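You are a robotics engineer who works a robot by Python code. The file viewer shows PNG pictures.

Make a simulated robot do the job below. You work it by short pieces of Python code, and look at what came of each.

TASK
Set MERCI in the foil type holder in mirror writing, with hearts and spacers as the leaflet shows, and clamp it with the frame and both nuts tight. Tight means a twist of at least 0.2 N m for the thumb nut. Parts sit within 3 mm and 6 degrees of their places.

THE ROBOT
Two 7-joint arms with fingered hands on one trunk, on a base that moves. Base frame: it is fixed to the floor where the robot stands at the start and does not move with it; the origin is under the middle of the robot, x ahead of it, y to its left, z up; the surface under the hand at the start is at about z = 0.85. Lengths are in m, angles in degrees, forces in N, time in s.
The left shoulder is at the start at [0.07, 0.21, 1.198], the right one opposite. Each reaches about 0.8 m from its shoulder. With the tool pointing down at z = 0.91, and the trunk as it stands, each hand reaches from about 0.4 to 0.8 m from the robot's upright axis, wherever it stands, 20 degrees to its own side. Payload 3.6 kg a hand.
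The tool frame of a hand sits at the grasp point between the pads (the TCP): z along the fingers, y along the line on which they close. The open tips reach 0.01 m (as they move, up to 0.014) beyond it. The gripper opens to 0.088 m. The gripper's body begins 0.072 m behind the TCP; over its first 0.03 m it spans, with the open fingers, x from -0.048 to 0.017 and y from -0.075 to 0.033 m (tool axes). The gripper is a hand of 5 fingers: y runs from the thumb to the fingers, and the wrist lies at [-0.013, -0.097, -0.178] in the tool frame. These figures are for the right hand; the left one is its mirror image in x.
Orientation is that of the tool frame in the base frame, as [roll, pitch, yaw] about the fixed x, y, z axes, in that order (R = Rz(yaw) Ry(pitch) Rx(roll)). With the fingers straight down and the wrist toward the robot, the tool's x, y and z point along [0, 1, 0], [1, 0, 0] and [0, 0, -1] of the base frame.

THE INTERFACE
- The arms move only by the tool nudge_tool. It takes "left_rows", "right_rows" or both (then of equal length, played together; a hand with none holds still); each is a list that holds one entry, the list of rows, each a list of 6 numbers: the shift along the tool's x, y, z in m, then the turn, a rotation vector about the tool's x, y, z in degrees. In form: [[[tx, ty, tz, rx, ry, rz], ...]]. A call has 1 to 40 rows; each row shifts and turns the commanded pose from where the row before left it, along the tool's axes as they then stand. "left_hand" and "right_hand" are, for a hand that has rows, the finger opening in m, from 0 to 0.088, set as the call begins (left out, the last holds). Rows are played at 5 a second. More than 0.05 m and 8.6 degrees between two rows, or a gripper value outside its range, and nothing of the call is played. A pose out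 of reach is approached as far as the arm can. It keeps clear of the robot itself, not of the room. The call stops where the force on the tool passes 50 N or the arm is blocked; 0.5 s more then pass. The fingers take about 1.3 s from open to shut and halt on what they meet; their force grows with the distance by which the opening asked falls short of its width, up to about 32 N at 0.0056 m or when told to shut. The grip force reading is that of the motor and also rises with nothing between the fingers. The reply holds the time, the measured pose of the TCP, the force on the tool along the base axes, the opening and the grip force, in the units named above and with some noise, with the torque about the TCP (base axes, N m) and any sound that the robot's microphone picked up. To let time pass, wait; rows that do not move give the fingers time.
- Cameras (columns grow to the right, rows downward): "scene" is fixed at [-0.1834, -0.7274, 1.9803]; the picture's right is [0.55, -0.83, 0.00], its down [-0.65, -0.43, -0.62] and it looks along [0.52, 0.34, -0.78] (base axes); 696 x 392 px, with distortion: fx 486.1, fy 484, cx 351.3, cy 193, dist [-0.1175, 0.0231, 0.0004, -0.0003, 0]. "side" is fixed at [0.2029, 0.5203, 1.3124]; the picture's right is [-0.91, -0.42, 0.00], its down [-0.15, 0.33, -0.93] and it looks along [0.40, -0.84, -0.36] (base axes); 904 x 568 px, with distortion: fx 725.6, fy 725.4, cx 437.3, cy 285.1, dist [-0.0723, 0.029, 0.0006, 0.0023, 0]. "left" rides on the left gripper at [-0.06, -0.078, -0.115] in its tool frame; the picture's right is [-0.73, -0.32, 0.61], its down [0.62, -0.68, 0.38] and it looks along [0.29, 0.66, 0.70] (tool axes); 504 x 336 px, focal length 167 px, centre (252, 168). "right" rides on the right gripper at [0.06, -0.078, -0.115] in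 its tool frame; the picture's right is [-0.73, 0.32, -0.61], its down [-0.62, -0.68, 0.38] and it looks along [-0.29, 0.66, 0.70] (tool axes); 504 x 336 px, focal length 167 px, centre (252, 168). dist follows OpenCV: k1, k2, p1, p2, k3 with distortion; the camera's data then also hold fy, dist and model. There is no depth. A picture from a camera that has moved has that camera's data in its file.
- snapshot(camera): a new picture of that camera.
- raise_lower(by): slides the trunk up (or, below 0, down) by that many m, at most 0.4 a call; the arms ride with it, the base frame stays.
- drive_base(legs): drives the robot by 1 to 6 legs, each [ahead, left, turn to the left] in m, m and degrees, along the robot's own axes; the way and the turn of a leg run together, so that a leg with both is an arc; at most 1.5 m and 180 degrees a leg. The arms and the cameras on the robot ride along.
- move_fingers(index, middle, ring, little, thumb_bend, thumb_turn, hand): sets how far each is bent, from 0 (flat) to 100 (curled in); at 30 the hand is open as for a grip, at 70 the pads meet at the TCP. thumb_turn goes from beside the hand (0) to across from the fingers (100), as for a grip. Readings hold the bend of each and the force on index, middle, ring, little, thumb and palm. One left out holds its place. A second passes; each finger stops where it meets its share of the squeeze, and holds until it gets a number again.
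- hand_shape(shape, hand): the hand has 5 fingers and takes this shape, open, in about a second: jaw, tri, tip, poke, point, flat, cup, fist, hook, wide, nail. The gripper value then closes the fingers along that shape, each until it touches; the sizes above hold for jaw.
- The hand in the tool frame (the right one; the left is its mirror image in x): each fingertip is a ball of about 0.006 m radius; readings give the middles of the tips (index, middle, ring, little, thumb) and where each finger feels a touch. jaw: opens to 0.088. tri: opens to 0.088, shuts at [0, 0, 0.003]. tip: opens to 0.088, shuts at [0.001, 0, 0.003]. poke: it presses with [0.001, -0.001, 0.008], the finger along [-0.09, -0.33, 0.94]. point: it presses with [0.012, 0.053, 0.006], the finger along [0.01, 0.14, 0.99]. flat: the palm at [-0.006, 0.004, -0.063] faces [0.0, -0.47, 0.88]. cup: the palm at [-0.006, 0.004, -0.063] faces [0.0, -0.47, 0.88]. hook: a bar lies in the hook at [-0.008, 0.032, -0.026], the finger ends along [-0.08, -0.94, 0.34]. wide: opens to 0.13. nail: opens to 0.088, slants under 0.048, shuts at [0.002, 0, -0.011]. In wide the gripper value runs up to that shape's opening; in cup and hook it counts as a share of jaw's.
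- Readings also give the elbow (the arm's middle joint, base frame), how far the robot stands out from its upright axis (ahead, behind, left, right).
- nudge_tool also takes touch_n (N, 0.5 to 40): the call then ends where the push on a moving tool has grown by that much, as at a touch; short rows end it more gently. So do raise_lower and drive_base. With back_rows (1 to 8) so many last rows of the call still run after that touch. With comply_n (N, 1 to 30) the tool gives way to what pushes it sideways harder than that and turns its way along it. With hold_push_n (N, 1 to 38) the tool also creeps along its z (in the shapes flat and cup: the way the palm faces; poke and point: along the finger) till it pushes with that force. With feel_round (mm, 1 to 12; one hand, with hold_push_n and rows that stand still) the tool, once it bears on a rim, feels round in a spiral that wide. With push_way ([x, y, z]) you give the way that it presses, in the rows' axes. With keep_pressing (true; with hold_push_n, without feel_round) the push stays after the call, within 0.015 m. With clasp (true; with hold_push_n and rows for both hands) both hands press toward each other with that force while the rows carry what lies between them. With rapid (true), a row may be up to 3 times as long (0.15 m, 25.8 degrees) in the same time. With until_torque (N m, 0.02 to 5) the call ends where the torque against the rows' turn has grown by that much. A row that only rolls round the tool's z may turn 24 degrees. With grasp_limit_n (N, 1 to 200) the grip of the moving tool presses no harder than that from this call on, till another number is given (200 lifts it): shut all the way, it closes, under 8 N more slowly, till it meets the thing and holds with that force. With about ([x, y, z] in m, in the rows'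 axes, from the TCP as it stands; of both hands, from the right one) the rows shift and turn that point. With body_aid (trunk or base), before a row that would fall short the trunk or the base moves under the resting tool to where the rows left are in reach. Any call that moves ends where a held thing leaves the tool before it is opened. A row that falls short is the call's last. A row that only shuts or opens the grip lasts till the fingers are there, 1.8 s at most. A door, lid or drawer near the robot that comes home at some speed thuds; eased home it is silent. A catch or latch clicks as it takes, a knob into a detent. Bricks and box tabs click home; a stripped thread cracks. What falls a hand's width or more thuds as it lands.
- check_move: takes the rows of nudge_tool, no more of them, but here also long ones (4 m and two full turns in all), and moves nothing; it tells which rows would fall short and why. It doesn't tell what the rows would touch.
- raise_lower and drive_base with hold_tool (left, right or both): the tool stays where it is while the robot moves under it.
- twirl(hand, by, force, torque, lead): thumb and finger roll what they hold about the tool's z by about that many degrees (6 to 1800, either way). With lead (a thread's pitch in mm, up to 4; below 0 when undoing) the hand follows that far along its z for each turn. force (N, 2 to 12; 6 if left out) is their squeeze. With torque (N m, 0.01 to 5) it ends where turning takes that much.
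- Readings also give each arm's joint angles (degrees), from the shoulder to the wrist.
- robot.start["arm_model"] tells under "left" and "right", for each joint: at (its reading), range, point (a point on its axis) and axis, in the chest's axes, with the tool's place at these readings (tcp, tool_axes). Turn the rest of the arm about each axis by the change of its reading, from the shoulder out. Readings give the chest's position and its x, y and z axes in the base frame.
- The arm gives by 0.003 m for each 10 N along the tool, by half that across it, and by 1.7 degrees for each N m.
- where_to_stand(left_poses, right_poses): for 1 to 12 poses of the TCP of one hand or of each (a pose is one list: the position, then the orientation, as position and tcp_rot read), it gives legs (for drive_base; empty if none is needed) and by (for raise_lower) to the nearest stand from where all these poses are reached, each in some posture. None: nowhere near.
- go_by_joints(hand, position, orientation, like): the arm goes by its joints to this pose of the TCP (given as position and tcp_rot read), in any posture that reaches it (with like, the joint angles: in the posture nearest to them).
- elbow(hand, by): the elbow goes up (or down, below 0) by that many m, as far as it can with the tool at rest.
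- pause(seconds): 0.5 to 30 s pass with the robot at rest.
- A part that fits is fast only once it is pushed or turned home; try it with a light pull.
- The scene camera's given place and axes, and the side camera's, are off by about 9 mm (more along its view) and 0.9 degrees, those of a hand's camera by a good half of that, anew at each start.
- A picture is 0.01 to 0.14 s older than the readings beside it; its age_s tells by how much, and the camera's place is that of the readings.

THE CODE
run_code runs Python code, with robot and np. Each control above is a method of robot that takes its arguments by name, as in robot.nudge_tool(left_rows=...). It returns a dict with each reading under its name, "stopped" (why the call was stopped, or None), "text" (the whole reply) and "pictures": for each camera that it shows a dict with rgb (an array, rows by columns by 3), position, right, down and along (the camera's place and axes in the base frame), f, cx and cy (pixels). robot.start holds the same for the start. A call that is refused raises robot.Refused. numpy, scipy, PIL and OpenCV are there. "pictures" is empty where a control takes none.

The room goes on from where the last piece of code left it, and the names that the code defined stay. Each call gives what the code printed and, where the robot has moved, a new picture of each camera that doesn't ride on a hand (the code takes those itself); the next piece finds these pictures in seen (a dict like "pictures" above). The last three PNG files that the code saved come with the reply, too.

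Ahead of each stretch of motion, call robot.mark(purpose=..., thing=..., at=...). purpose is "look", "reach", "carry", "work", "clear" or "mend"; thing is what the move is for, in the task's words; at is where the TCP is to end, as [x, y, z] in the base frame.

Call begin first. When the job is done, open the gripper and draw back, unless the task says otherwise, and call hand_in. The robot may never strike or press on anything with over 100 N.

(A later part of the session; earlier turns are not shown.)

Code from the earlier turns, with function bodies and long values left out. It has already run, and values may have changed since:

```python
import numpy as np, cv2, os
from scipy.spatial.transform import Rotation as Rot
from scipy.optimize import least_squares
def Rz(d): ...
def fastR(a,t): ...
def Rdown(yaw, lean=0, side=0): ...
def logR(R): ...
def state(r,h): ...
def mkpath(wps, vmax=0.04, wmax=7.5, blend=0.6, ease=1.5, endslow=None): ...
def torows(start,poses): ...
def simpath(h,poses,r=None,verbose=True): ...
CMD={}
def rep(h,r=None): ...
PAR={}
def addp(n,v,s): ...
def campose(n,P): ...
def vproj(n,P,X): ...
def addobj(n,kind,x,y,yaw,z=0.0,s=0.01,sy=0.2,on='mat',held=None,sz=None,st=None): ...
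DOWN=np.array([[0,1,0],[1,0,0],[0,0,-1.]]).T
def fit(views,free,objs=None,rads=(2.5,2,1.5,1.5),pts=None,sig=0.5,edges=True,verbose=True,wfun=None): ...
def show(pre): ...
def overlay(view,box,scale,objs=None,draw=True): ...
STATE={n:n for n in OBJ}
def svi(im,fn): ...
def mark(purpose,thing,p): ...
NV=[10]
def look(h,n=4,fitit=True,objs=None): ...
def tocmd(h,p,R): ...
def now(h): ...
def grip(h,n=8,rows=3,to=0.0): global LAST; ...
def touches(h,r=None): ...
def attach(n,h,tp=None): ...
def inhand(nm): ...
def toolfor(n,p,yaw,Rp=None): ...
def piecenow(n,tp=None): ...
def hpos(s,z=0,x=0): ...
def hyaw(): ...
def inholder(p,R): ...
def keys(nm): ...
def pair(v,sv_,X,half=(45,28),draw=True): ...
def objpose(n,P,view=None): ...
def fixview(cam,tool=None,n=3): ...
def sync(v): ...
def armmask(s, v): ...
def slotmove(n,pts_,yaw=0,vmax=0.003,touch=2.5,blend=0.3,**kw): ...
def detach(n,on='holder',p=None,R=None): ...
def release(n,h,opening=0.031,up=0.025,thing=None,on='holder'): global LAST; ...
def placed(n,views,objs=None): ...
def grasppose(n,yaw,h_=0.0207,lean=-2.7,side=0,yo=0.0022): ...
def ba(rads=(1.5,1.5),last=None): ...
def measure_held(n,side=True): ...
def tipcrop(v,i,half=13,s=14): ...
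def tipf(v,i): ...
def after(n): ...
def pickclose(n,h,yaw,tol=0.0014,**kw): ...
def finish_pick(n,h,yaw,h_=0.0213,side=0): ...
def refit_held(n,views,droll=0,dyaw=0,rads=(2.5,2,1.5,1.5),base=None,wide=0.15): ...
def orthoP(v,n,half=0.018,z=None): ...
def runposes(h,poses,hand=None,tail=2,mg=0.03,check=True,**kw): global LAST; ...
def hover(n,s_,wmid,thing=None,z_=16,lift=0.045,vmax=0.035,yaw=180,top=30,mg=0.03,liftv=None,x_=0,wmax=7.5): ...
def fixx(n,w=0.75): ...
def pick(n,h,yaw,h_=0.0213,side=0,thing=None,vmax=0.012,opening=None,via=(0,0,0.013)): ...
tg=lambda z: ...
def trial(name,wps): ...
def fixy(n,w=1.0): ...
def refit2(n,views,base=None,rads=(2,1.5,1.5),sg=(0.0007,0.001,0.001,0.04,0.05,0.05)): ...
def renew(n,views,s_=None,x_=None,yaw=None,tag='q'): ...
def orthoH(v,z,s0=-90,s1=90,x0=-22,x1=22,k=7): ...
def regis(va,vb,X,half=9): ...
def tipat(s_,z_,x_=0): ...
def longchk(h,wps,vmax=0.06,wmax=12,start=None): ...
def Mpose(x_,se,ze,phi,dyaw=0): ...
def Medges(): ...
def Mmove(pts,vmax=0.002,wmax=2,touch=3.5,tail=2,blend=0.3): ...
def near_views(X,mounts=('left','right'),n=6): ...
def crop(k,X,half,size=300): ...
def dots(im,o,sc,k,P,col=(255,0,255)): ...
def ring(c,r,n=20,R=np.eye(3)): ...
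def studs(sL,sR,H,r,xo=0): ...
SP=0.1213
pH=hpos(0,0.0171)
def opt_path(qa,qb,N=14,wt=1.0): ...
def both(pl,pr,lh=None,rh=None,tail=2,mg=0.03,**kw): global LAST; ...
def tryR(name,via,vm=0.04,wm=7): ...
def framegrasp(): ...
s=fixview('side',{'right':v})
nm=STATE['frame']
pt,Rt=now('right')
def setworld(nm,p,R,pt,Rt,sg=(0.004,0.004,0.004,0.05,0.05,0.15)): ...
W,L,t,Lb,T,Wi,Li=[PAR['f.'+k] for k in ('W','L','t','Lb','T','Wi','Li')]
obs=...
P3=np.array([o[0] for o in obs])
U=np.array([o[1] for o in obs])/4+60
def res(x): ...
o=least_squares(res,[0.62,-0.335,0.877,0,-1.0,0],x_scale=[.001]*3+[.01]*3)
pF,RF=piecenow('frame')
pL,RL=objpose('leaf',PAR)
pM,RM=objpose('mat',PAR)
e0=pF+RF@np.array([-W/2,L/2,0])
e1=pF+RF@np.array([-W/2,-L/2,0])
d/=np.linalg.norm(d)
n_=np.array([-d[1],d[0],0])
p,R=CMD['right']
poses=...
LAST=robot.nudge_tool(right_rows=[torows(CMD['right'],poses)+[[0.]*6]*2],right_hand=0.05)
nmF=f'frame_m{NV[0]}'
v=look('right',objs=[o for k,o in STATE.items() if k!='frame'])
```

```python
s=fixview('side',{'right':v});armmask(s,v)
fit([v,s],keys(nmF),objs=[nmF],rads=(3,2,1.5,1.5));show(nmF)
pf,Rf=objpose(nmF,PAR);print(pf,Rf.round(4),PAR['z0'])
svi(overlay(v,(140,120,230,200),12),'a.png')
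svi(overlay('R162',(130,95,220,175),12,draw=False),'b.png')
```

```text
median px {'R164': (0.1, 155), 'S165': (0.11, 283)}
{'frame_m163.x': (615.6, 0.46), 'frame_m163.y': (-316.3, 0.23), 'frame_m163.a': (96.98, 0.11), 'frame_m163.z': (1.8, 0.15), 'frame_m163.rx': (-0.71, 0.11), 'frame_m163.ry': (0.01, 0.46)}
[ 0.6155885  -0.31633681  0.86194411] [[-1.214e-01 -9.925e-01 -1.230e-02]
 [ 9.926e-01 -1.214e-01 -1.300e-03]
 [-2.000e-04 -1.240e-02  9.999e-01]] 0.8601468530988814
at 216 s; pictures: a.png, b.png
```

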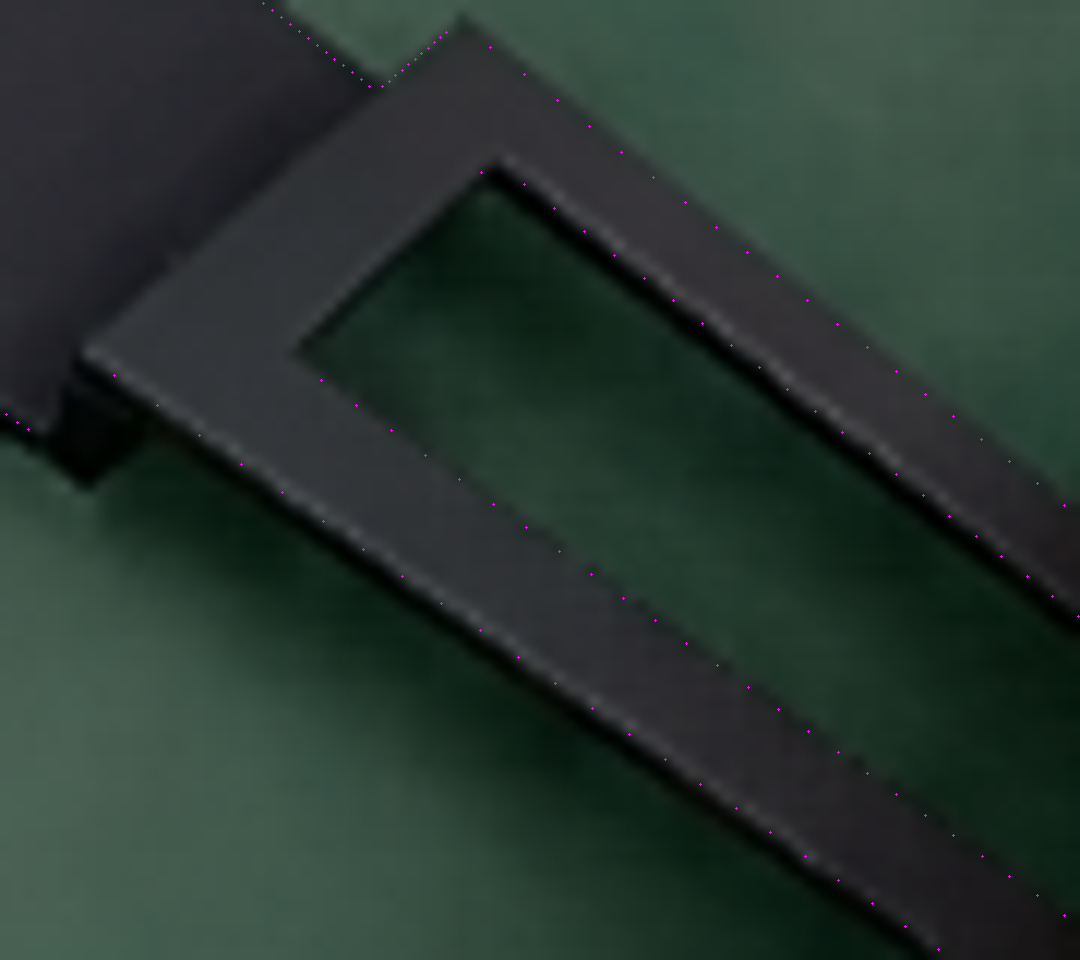

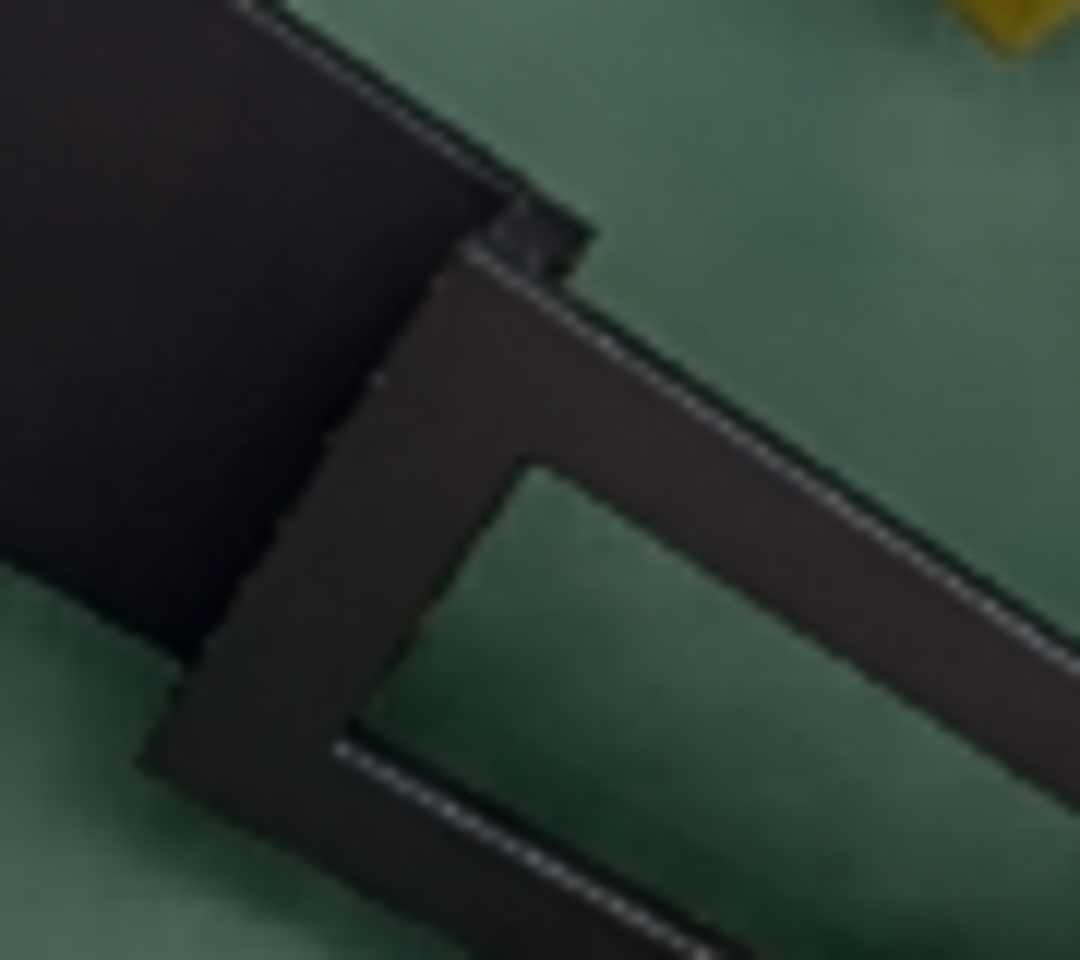

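```python
def framegrasp(hh=0.0138):
    pf,Rf=objpose(STATE['frame'],PAR);R=Rf@Rdown(0,-0.5,0)
    return pf+Rf@[0,0,hh]-R@np.array([0.0,0.0002,0.0030]),R
gp,gR=framegrasp();mark('mend','frame',gp)
r=runposes('right',mkpath([CMD['right'],tocmd('right',gp,gR)],0.003,2,0.4),hand=0.045,tail=2)
def tipcheck():
    v=look('right',n=6);pt,Rt=now('right');pf,Rf=objpose(STATE['frame'],PAR)
    for i in (0,1,4): print('tip in frame',(Rf.T@(pt+Rt@np.array(LAST['right_fingertips'][i])-pf)*1000).round(1))
    print('tcp err (frame axes)',(Rf.T@(pt-framegrasp()[0])*1000).round(2));return v
v=tipcheck()
im=overlay(v,(215,145,295,245),10)
for i,rr in ((0,.0057),(1,.0057),(4,.0066)):
    pt,Rt=now('right');X=pt+Rt@np.array(LAST['right_fingertips'][i]);u=(vproj(v,PAR,np.array([X]))[0]-[215,145])*10;c,Rc=campose(v,PAR)
    cv2.circle(im,(int(u[0]),int(u[1])),int(166.7*rr/((X-c)@Rc[:,2])*10),(0,255,255),1)
svi(im,'a.png')
```

```text
min clear 0.104 at 4 of 5 max err 0.0001 q end [  94.   53. -123.   87.  -41.   52.   89.]
right t 217.5 stop None p [ 0.6169 -0.318   0.878 ] yaw 97.0 z [ 0.015  0.005 -1.   ] F [0.3 0.3 0.6] T [-0.03, 0.01, 0.01] gap 0.0449 ff [0.0, 0.0, 0.0, 0.0, 0.0, 0.1] q [  95.   54. -123.   88.  -42.   51.   90.]
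    ["right joints allow a turn about the tool's z of: [40.0, -70.0]"]
median px {'R166': (0.16, 544)}
R166 tool [ 616.  -317.   877.6] z [ 0.014  0.008 -1.   ] yaw 96.9 vs cmd [ 1.6 -0.2 -0.1] vs read [-1.   1.  -0.4] sd [np.float64(0.14), np.float64(0.07), np.float64(0.12)]
tip in frame [28.5  6.4 11.6]
tip in frame [27.3 -7.8 13. ]
tip in frame [-29.1  -0.9  12.1]
tcp err (frame axes) [-0.5  -0.48 -1.14]
at 218 s; pictures: scene, side, a.png
```

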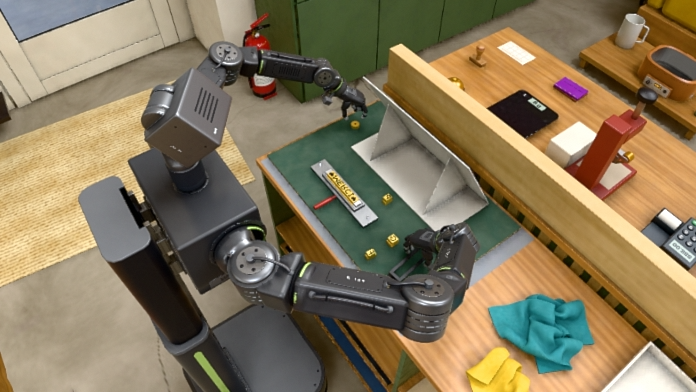

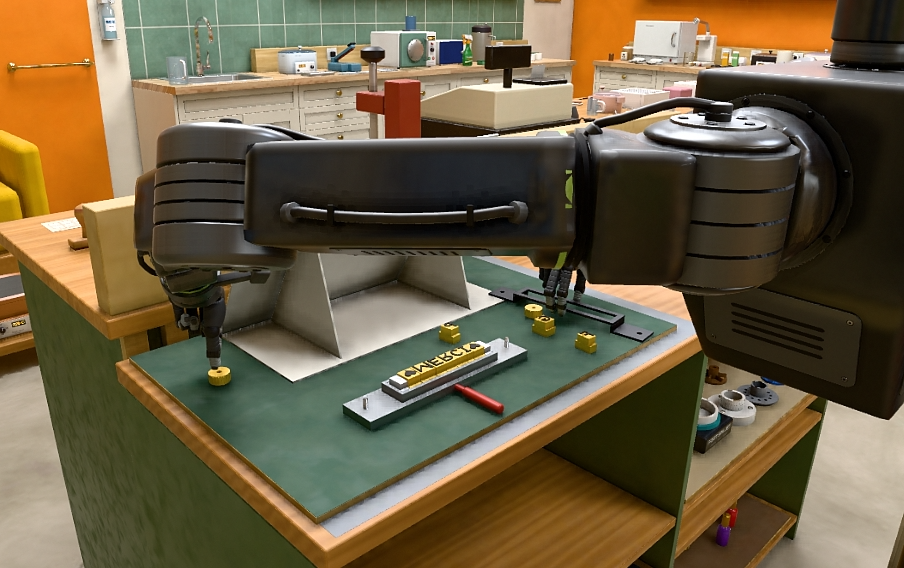

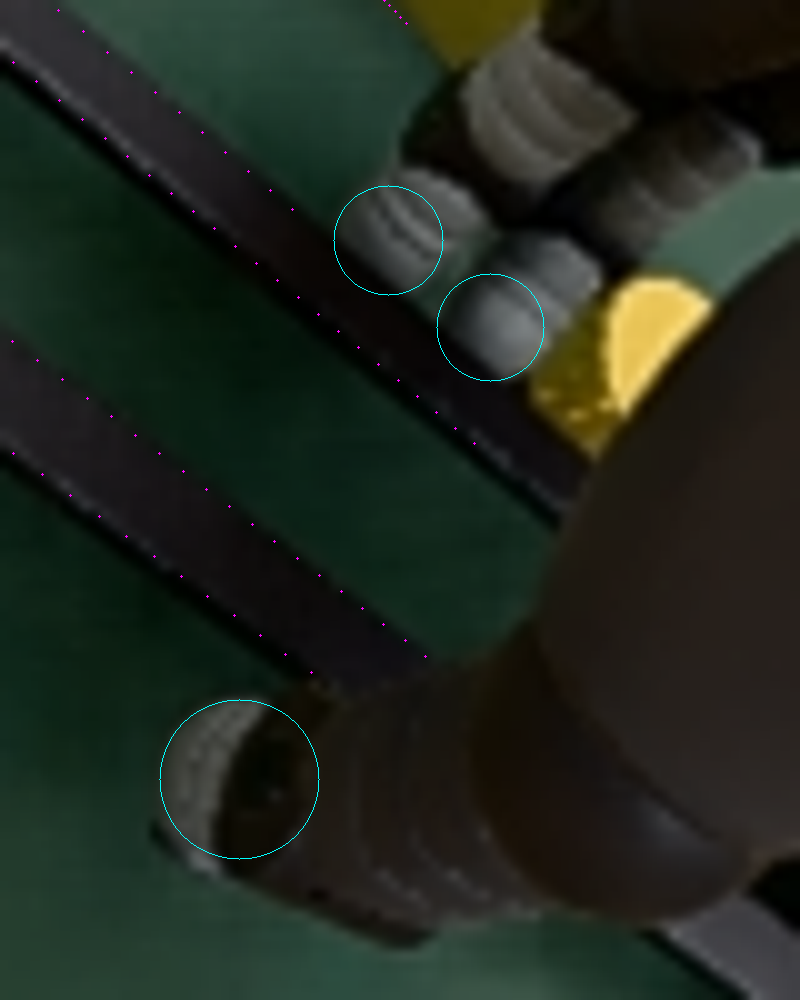

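```python
p,R=CMD['right'];poses=[(p+[0,0.0003,0.0012],R)]*2
r=runposes('right',poses,tail=1,check=False)
v=tipcheck()
```

```text
right t 218.2 stop None p [ 0.6167 -0.3178  0.8788] yaw 96.8 z [ 0.015  0.009 -1.   ] F [-0.6 -0.7  0.1] T [0.0, -0.01, 0.0] gap 0.0449 ff [0.0, 0.1, 0.0, 0.0, 0.0, 0.0] q [  95.   54. -124.   88.  -42.   52.   90.]
    ["right joints allow a turn about the tool's z of: [40.0, -70.0]"]
median px {'R167': (0.15, 538)}
R167 tool [ 615.5 -317.5  879. ] z [ 0.014  0.009 -1.   ] yaw 96.9 vs cmd [ 1.1 -1.   0. ] vs read [-1.2  0.3  0.2] sd [np.float64(0.14), np.float64(0.07), np.float64(0.12)]
tip in frame [28.1  6.8 13. ]
tip in frame [26.9 -7.4 14.3]
tip in frame [-29.5  -0.4  13.4]
tcp err (frame axes) [-0.91 -0.01  0.21]
at 218 s; pictures: scene, side
```

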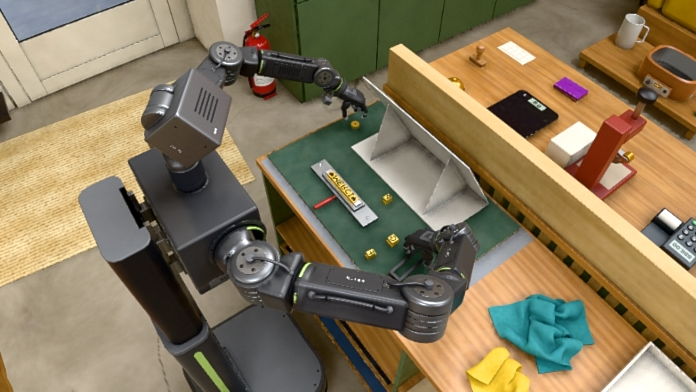

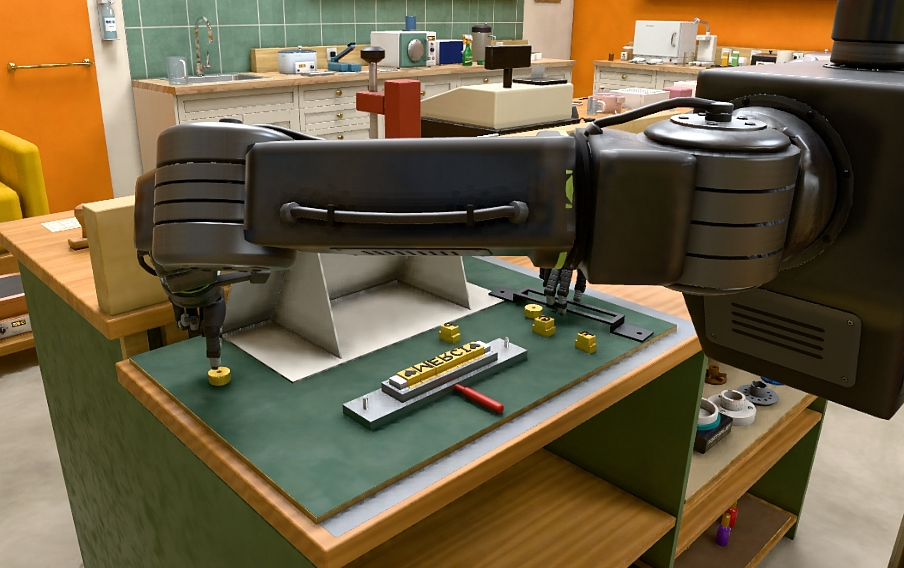

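```python
grip('right',7.5,rows=3,to=0.032);print(touches('right'),np.array(LAST['right_fingertips']))
def touchcheck():
    v=look('right',objs=[o for k,o in STATE.items() if k!='frame']);pt,Rt=now('right');pf,Rf=objpose(nmF,PAR)
    for i in (0,1,4):
        t=touches('right')
        if t and t[i] is not None: print('touch in frame',(Rf.T@(pt+Rt@t[i]-pf)*1000).round(1))
    svi(overlay(v,(60,60,380,300),4),'a.png');return v
v=touchcheck()
```

```text
right t 219.7 stop None p [ 0.6167 -0.3176  0.8785] yaw 96.8 z [ 0.013  0.009 -1.   ] F [-0.3  0.1  0.8] T [-0.01, -0.01, -0.01] gap 0.0367 ff [3.6, 3.2, 0.0, 0.1, 6.4, 0.0] q [  95.   54. -124.   88.  -42.   52.   90.]
    ["right joints allow a turn about the tool's z of: [40.0, -70.0]"]
   tips [0.0074, 0.0241, 0.0035] [0.0001, -0.0239, 0.0023] grip 7.6 mean [0.01, 0.02, -0.2]
[array([0.0075, 0.0203, 0.0028]), array([-0.007 ,  0.0197,  0.0029]), None, None, array([ 0.0004, -0.02  ,  0.0015])] [[ 0.0074  0.0241  0.0035]
 [-0.0066  0.0244  0.0026]
 [-0.0205 -0.0056 -0.0519]
 [-0.0305 -0.0069 -0.0576]
 [ 0.0001 -0.0239  0.0023]]
median px {'R168': (0.16, 373)}
R168 tool [ 615.6 -317.4  878.7] z [ 0.013  0.009 -1.   ] yaw 96.9 vs cmd [ 1.2 -0.9 -0.2] vs read [-1.1  0.2  0.2] sd [np.float64(0.14), np.float64(0.08), np.float64(0.13)]
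touch in frame [19.3  7.4 14.1]
touch in frame [18.7 -7.1 14. ]
touch in frame [-21.    0.4  15.1]
at 220 s; pictures: scene, side, a.png
```

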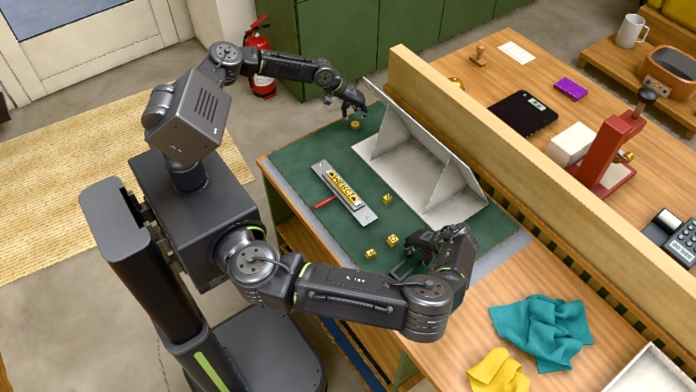

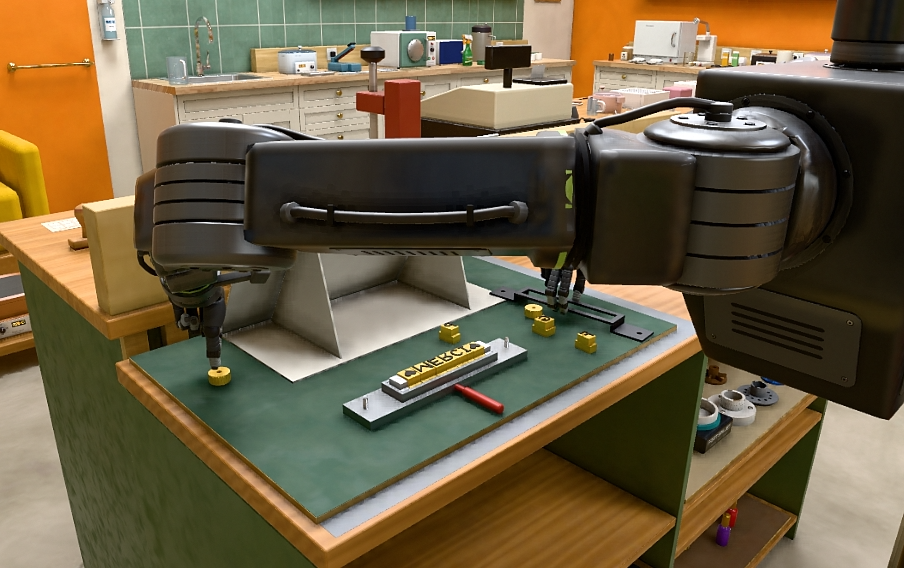

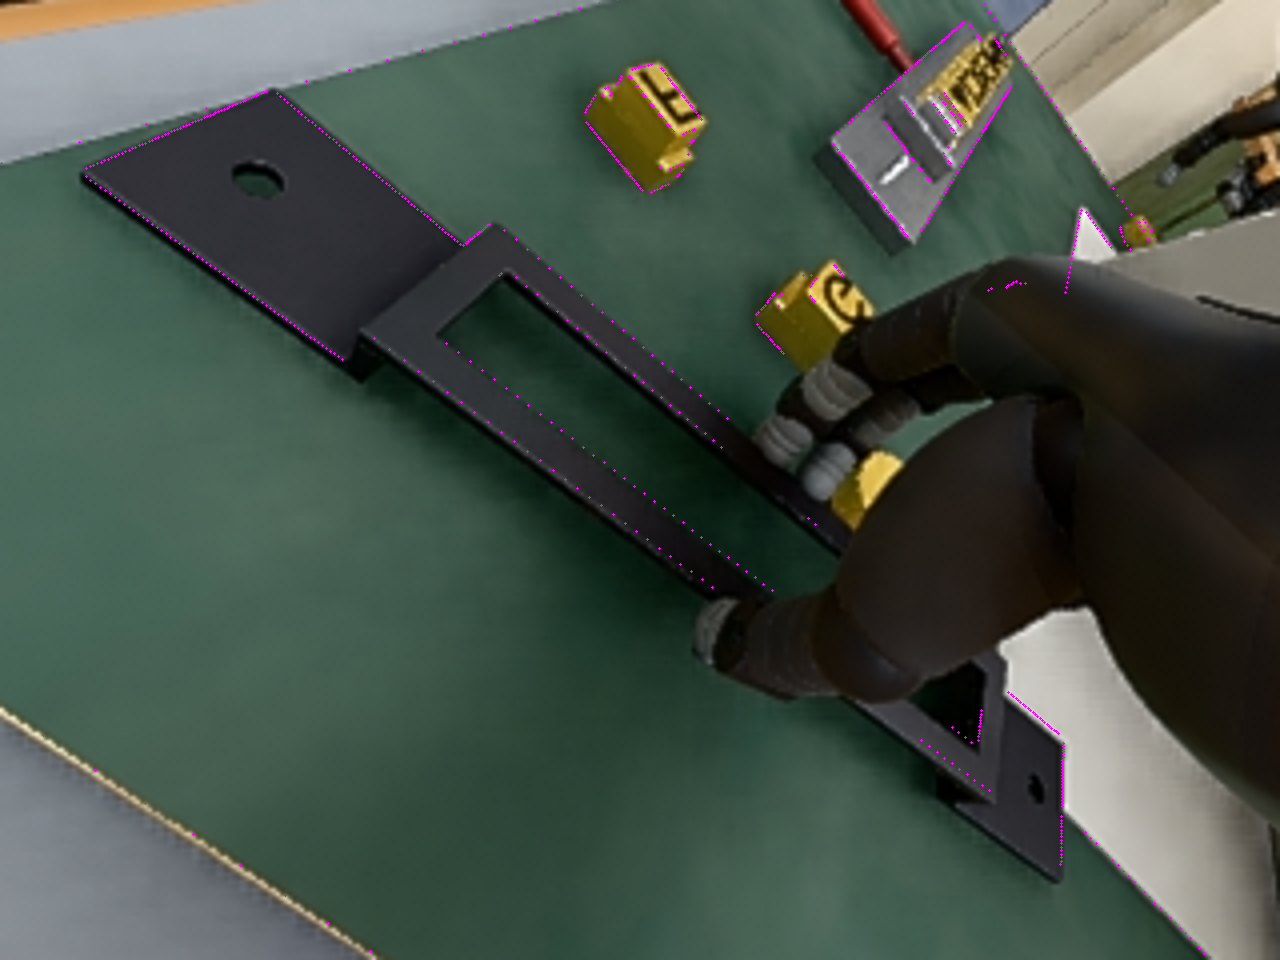

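```python
nm=attach('frame','right');show(nm);BASE_F=inhand(nm)
mark('carry','frame',pH)
p,R=CMD['right']
r=runposes('right',mkpath([CMD['right'],(p+[0,0,0.008],R)],0.003,5,0.5),tail=4);print(touches('right'),LAST.get('right_mean force'))
v=look('right')
refit2('frame',[v],base=BASE_F,sg=(0.002,0.002,0.002,0.02,0.03,0.08),rads=(5,4,3,2,1.5));print(piecenow('frame'))
svi(overlay(v,(60,60,380,300),4),'a.png')
```

```text
{'frame_h169.x': (0.9, 0.0), 'frame_h169.y': (0.1, 0.0), 'frame_h169.a': (0.11, 0.0), 'frame_h169.z': (-16.7, 0.0), 'frame_h169.rx': (0.1, 0.0), 'frame_h169.ry': (0.42, 0.0)}
min clear 0.105 at 0 of 4 max err 0.0001 q end [  96.   54. -123.   88.  -41.   53.   90.]
right t 221.5 stop None p [ 0.6142 -0.3183  0.8871] yaw 96.8 z [ 0.013  0.009 -1.   ] F [ 0.1  0.3 -3.1] T [-0.02, 0.0, 0.01] gap 0.0369 ff [3.5, 3.0, 0.0, 0.1, 6.5, 0.1] q [  96.   54. -123.   89.  -42.   52.   91.]
    ["right joints allow a turn about the tool's z of: [40.0, -70.0]"]
[array([0.0073, 0.0199, 0.0015]), array([-0.0069,  0.0199,  0.0031]), None, None, array([ 0.0001, -0.0203,  0.0016])] [-0.27, 0.04, -2.44]
median px {'R170': (0.16, 374)}
R170 tool [ 615.7 -317.8  886.4] z [ 0.013  0.009 -1.   ] yaw 96.9 vs cmd [ 1.3 -1.3 -0.5] vs read [ 1.5  0.6 -0.7] sd [np.float64(0.16), np.float64(0.08), np.float64(0.14)]
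median px {'R170': (0.07, 172)}
{'frame_h169.x': (-0.2, 0.43), 'frame_h169.y': (0.1, 0.73), 'frame_h169.a': (-0.23, 0.21), 'frame_h169.z': (-17.5, 0.52), 'frame_h169.rx': (1.83, 0.36), 'frame_h169.ry': (-0.39, 0.73)}
(array([ 0.61581957, -0.31783638,  0.86885037]), array([[-0.11546665, -0.99312518,  0.01923087],
       [ 0.99321055, -0.11570911, -0.01200835],
       [ 0.01415098,  0.01771373,  0.99974295]]))
at 221 s; pictures: scene, side, a.png
```

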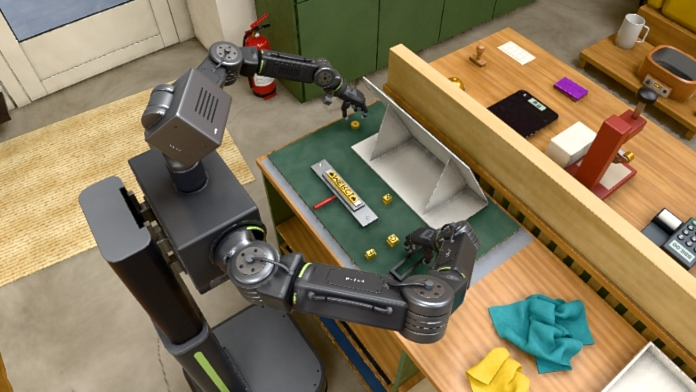

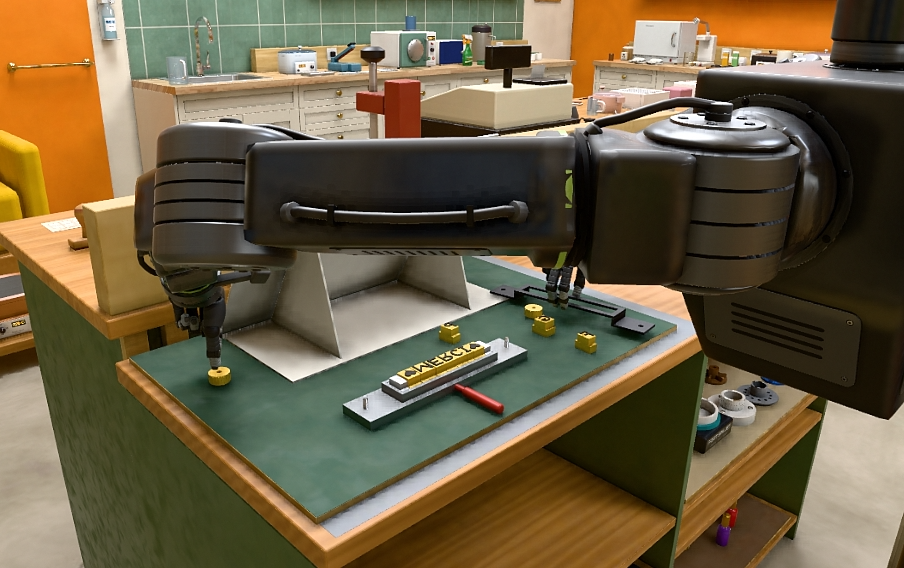

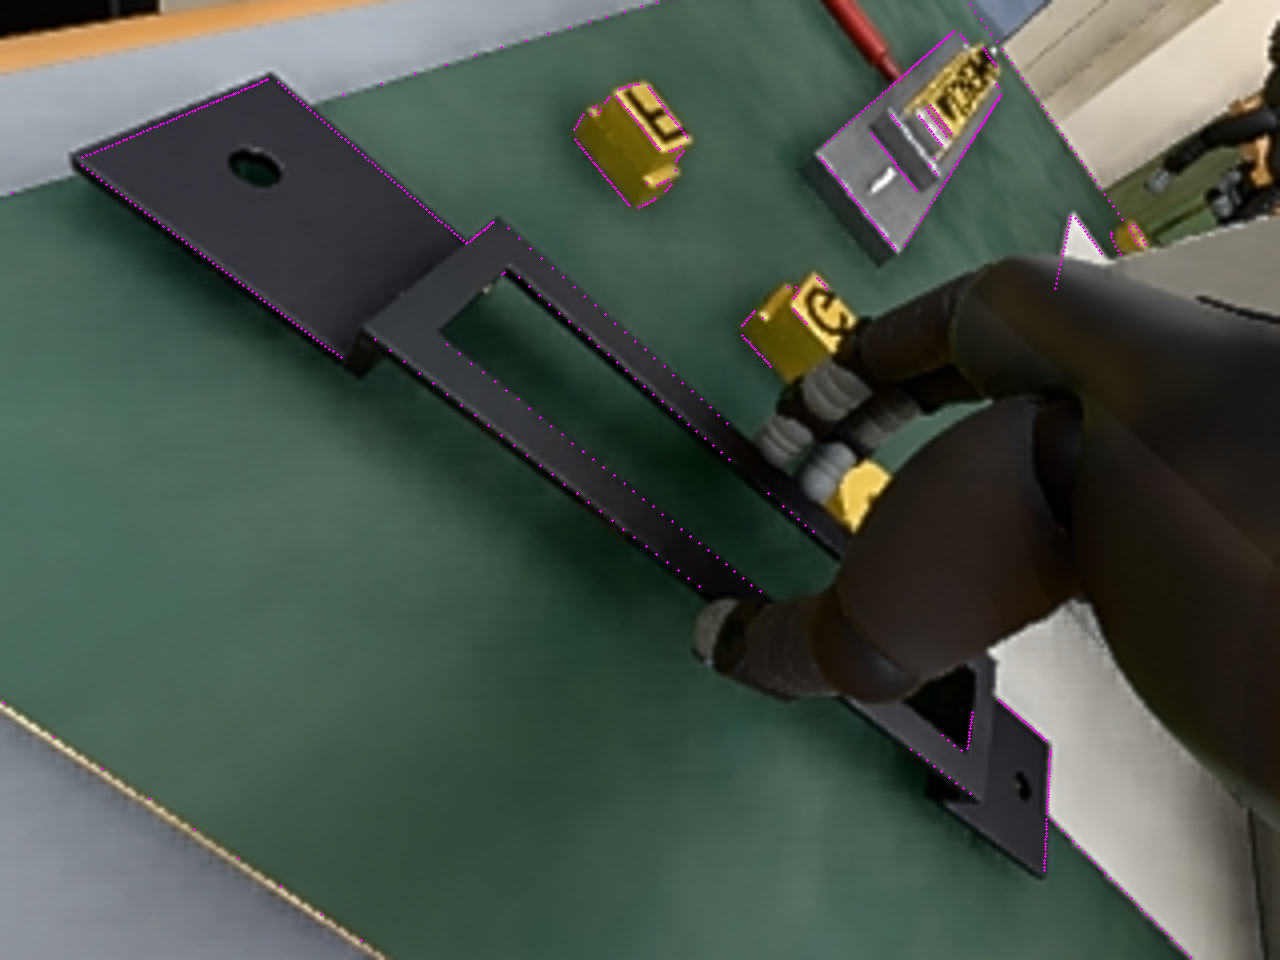

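```python
p,R=CMD['right'];p_,R_=now('right')
t1=toolfor('frame',np.array([0.585,-0.305,0.918]),93)
poses=mkpath([CMD['right'],(p+[-0.004,0,0.022],R),tocmd('right',*t1)],0.012,3,0.8)
r=runposes('right',poses,tail=2);print(touches('right'),LAST.get('right_mean force'))
v=look('right')
refit2('frame',[v],sg=(0.002,0.002,0.002,0.02,0.03,0.08),rads=(5,4,3,2,1.5));print(piecenow('frame'))
svi(overlay(v,(60,60,380,300),4),'a.png')
```

```text
min clear 0.108 at 0 of 8 max err 0.0004 q end [ 107.   61. -127.  103.  -48.   49.  104.]
right t 223.5 stop None p [ 0.5834 -0.3042  0.9346] yaw 93.5 z [ 0.026 -0.004 -1.   ] F [-0.2 -0.3 -2.7] T [0.01, 0.0, 0.02] gap 0.037 ff [3.4, 3.0, 0.1, 0.0, 6.4, 0.0] q [ 106.   62. -124.  104.  -50.   50.  106.]
    ["right joints allow a turn about the tool's z of: [30.0, -80.0]"]
[array([0.0067, 0.0197, 0.003 ]), array([-0.0071,  0.0198,  0.0026]), None, None, array([ 0.0009, -0.0204,  0.0022])] [-0.07, 0.04, -2.42]
median px {'R171': (0.12, 312)}
R171 tool [ 584.6 -304.1  935.4] z [ 0.029 -0.001 -1.   ] yaw 93.5 vs cmd [ 1.3 -0.7 -0.6] vs read [1.2 0.1 0.8] sd [np.float64(0.2), np.float64(0.11), np.float64(0.21)]
median px {'R171': (0.1, 183)}
{'frame_h169.x': (-0.5, 0.34), 'frame_h169.y': (1.8, 0.6), 'frame_h169.a': (-1.51, 0.2), 'frame_h169.z': (-16.7, 0.37), 'frame_h169.rx': (2.83, 0.33), 'frame_h169.ry': (-0.5, 0.67)}
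(array([ 0.58332863, -0.30477693,  0.91865689]), array([[-0.03508765, -0.99917483,  0.02045756],
       [ 0.99936089, -0.0352194 , -0.0061159 ],
       [ 0.00683135,  0.02022989,  0.99977202]]))
at 224 s; pictures: scene, side, a.png
```

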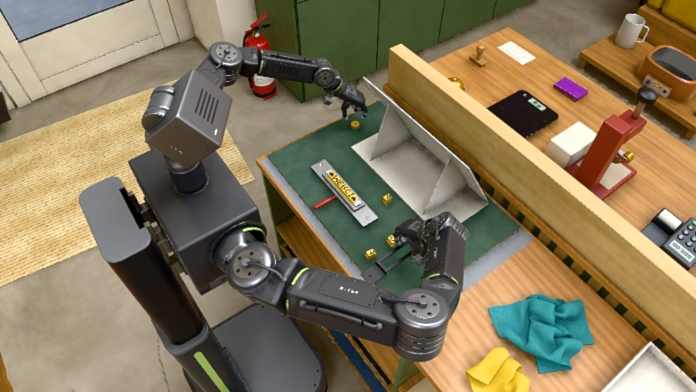

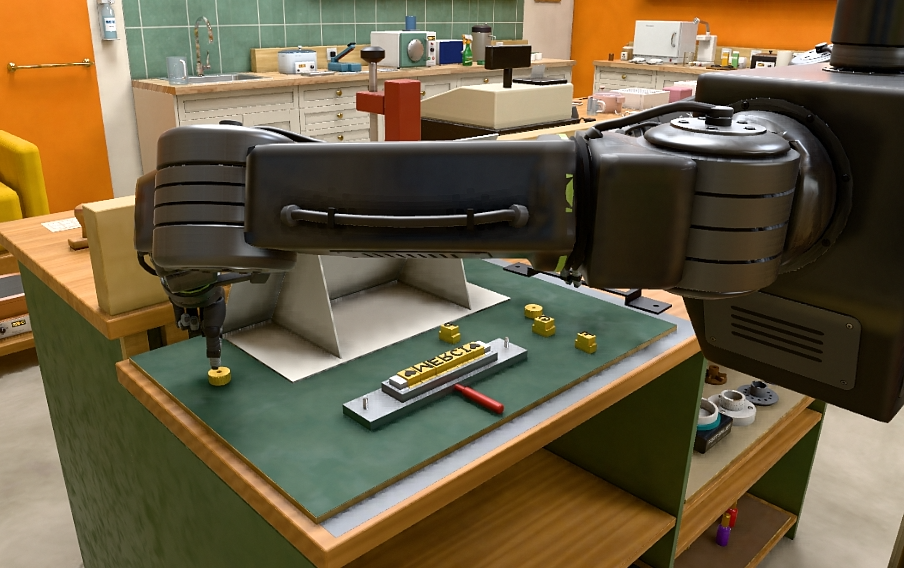

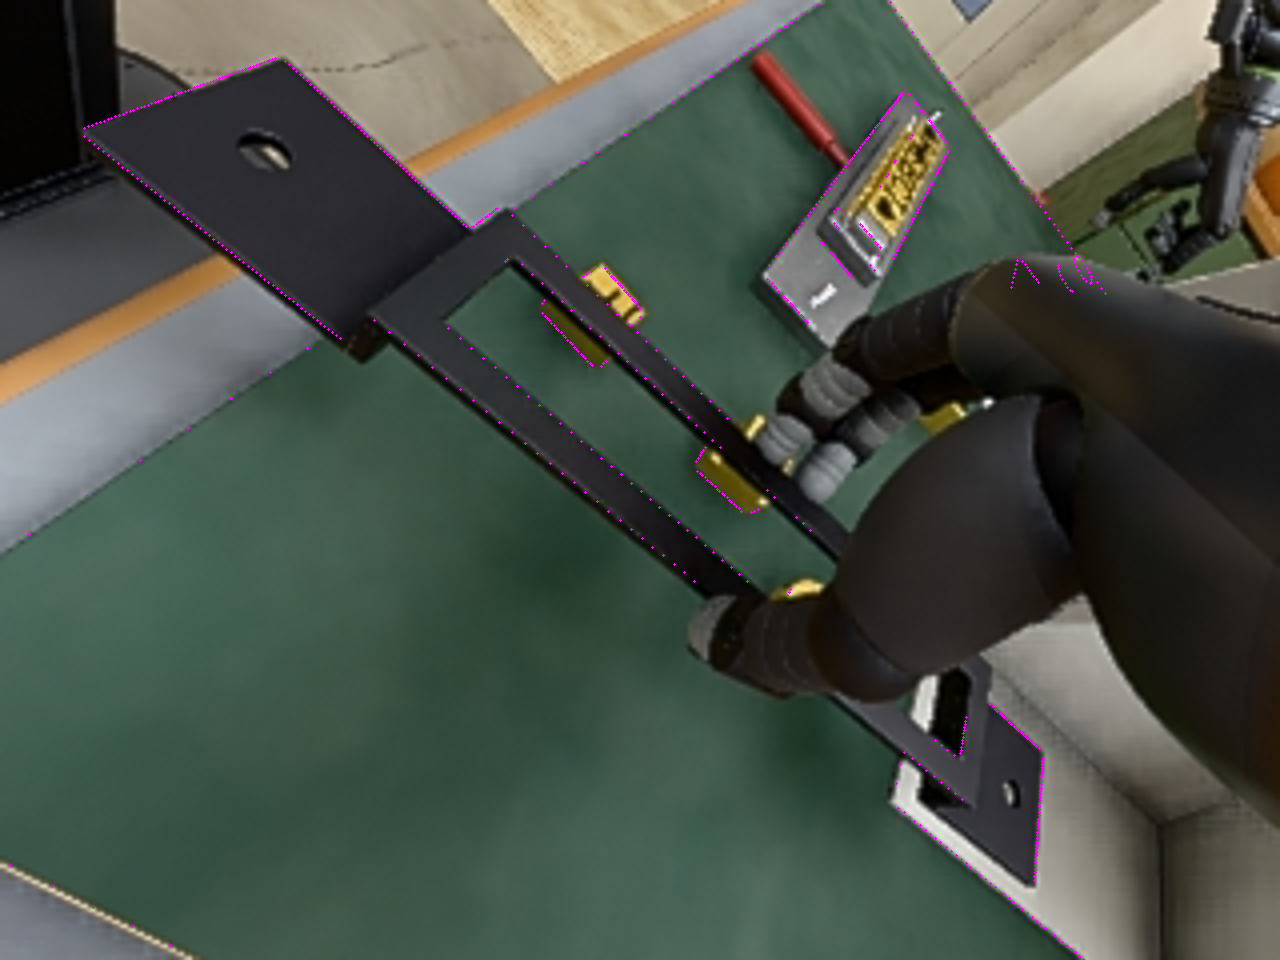

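```python
def fpath(via,vm=0.022,wm=5.5,bl=1.3,zend=0.0335):
    wps=[tocmd('right',*toolfor('frame',np.array([x,y,0.921]),yw)) for x,y,yw in via]
    wps.append(tocmd('right',*toolfor('frame',hpos(0,zend+0.011),hyaw())))
    return mkpath([CMD['right']]+wps,vm,wm,bl)
cands={'a':[(0.54,-0.05,90)],'b':[(0.54,-0.02,95)],'c':[(0.53,0.01,100)],'d':[(0.55,0.02,100)],'e':[(0.54,-0.06,105),(0.50,0.025,92),(0.51,0.03,60)],'f':[(0.55,-0.03,100),(0.53,0.03,85)],'g':[(0.52,-0.02,95),(0.52,0.0,60)],'h':[(0.57,0.0,95)],'i':[(0.55,-0.03,95),(0.55,0.04,70)],'j':[(0.55,0.0,105),(0.53,0.05,85),(0.54,0.05,50)]}
for k,via in cands.items():
    poses=fpath(via);qs,cl,er=simpath('right',poses,verbose=False)
    pp=poses if len(poses)<=40 else poses[1::2]+[poses[-1]]
    t=robot.check_move(right_rows=[torows(CMD['right'],pp)])['text'].split('\n')[0]
    print(k,len(poses),'maxstep',np.abs(np.diff(qs,axis=0)).max(0).round(0),'q7max',qs[:,6].max().round(),'err',er.max().round(4),'cl',cl.min().round(3),t[:150])
```

```text
a 32 maxstep [ 5.  7.  6.  8. 56. 25. 43.] q7max 172.0 err 0.0619 cl 0.118 every row is in reach
b 34 maxstep [ 5.  6.  6.  2. 21.  7. 15.] q7max 172.0 err 0.0004 cl 0.115 every row is in reach
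c 36 maxstep [ 5.  5.  6.  2. 20.  7. 15.] q7max 172.0 err 0.0005 cl 0.114 every row is in reach
d 37 maxstep [ 5.  5.  5.  2. 21.  7. 14.] q7max 172.0 err 0.0005 cl 0.109 every row is in reach
e 36 maxstep [ 5.  7.  4.  1. 12.  7.  8.] q7max 172.0 err 0.0003 cl 0.111 right hand would fall short: row 23 (row 23: the arm would meet the robot's body; short by 0.003 m and 5.0 degrees; another posture of the arm reaches
f 34 maxstep [ 6.  7.  5.  2. 30.  8. 26.] q7max 172.0 err 0.0163 cl 0.11 every row is in reach
g 34 maxstep [ 6.  7.  5.  2. 16.  8.  9.] q7max 172.0 err 0.0005 cl 0.119 right hand would fall short: row 25 (row 25: the arm would meet the robot's body; short by 0.006 m and 5.0 degrees; another posture of the arm reaches
h 35 maxstep [ 5.  5.  6.  2. 28.  7. 22.] q7max 172.0 err 0.0004 cl 0.106 every row is in reach
i 33 maxstep [ 5.  8.  5.  2. 29.  7. 24.] q7max 172.0 err 0.0125 cl 0.112 every row is in reach
j 37 maxstep [ 5.  6.  5.  6. 41.  7. 40.] q7max 172.0 err 0.0343 cl 0.107 right hand would fall short: row 23 (row 23: the arm would meet the robot's body; short by 0.001 m and 5.0 degrees; another posture of the arm reaches
at 224 s; pictures: scene, side
```

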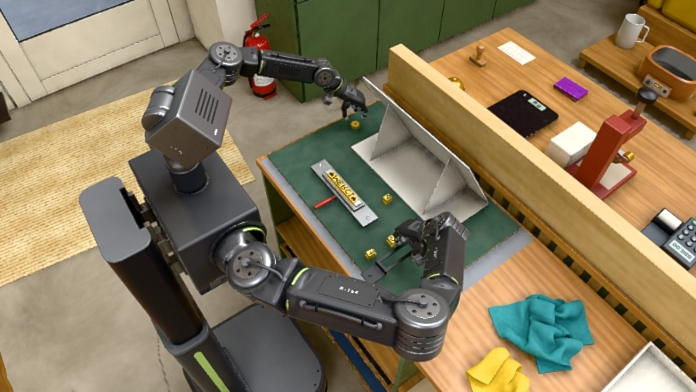

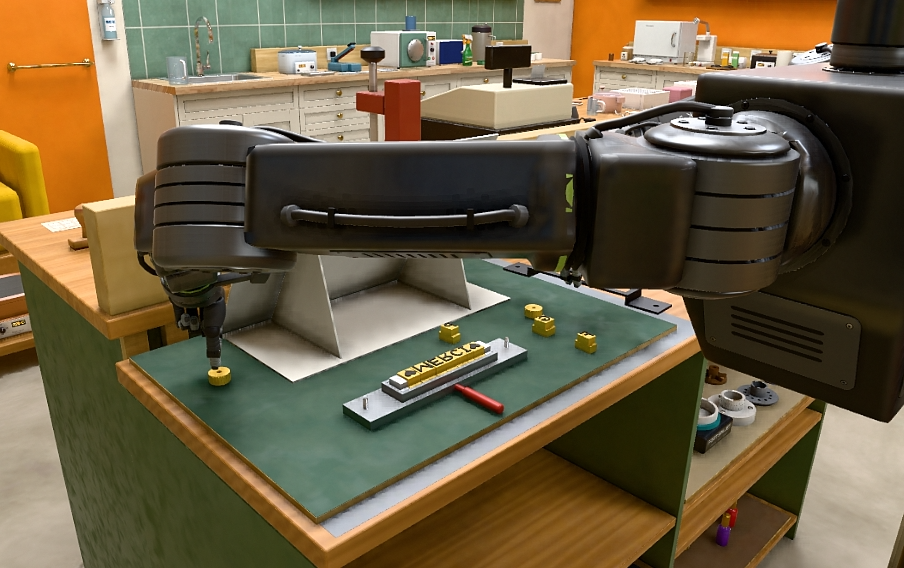

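```python
poses=fpath(cands['b'])
tgt=toolfor('frame',hpos(0,0.028),hyaw())
poses+=mkpath([poses[-1],tocmd('right',*tgt)],0.006,3,0.5)
print(len(poses));mark('carry','frame',toolfor('frame',hpos(0,0),hyaw())[0])
r=runposes('right',poses,tail=min(2,40-len(poses)));print(touches('right'),LAST.get('right_mean force'))
v=look('right');s=fixview('side',{'right':v});armmask(s,v)
def framestat():
    p,R=piecenow('frame');o=hpos(0);A=Rz(hyaw())
    print('  holes (x,s,z): left',((A.T@(p+R@np.array([0,SP,0])-o))*1000-[0,SP*1000,0]).round(1),'right',((A.T@(p+R@np.array([0,-SP,0])-o))*1000+[0,SP*1000,0]).round(1),inholder(p,R))
framestat()
svi(overlay(v,(60,40,380,280),4),'a.png');svi(overlay(s,(330,290,550,440),6),'b.png')
```

```text
38
min clear 0.115 at 4 of 38 max err 0.0004 q end [ 130.  -23. -144.  107.   74.  -38.  133.]
right t 226.0 stop stopped in row 11 (right hand): the held thing left the tool; the commanded pose is now the measured one p [ 0.5584 -0.1458  0.938 ] yaw 95.2 z [ 0.044 -0.006 -0.999] F [-0.3 -0.6 -0.7] T [0.03, -0.02, -0.02] gap 0.0322 ff [0.0, 0.1, 0.1, 0.0, 0.0, 0.0] q [ 108.   39. -127.  113.  -58.   30.  132.]
    ["right joints allow a turn about the tool's z of: [10.0, -330.0]", 'stopped in row 11 (right hand): the held thing left the tool; the commanded pose is now the measured one']
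None None
median px {'R172': (0.1, 363)}
R172 tool [ 559.8 -145.   938.3] z [ 0.044 -0.005 -0.999] yaw 95.1 vs cmd [1.3 0.7 0.3] vs read [1.3 0.7 0.3] sd [np.float64(0.12), np.float64(0.07), np.float64(0.2)]
  holes (x,s,z): left [-147.8 -258.7   49.6] right [94.3  0.8 48.3] x -26.8 s -128.9 z 49.0 yaw 94.0 up [ 0.3 -0. ]
at 226 s; pictures: scene, side, a.png, b.png
```

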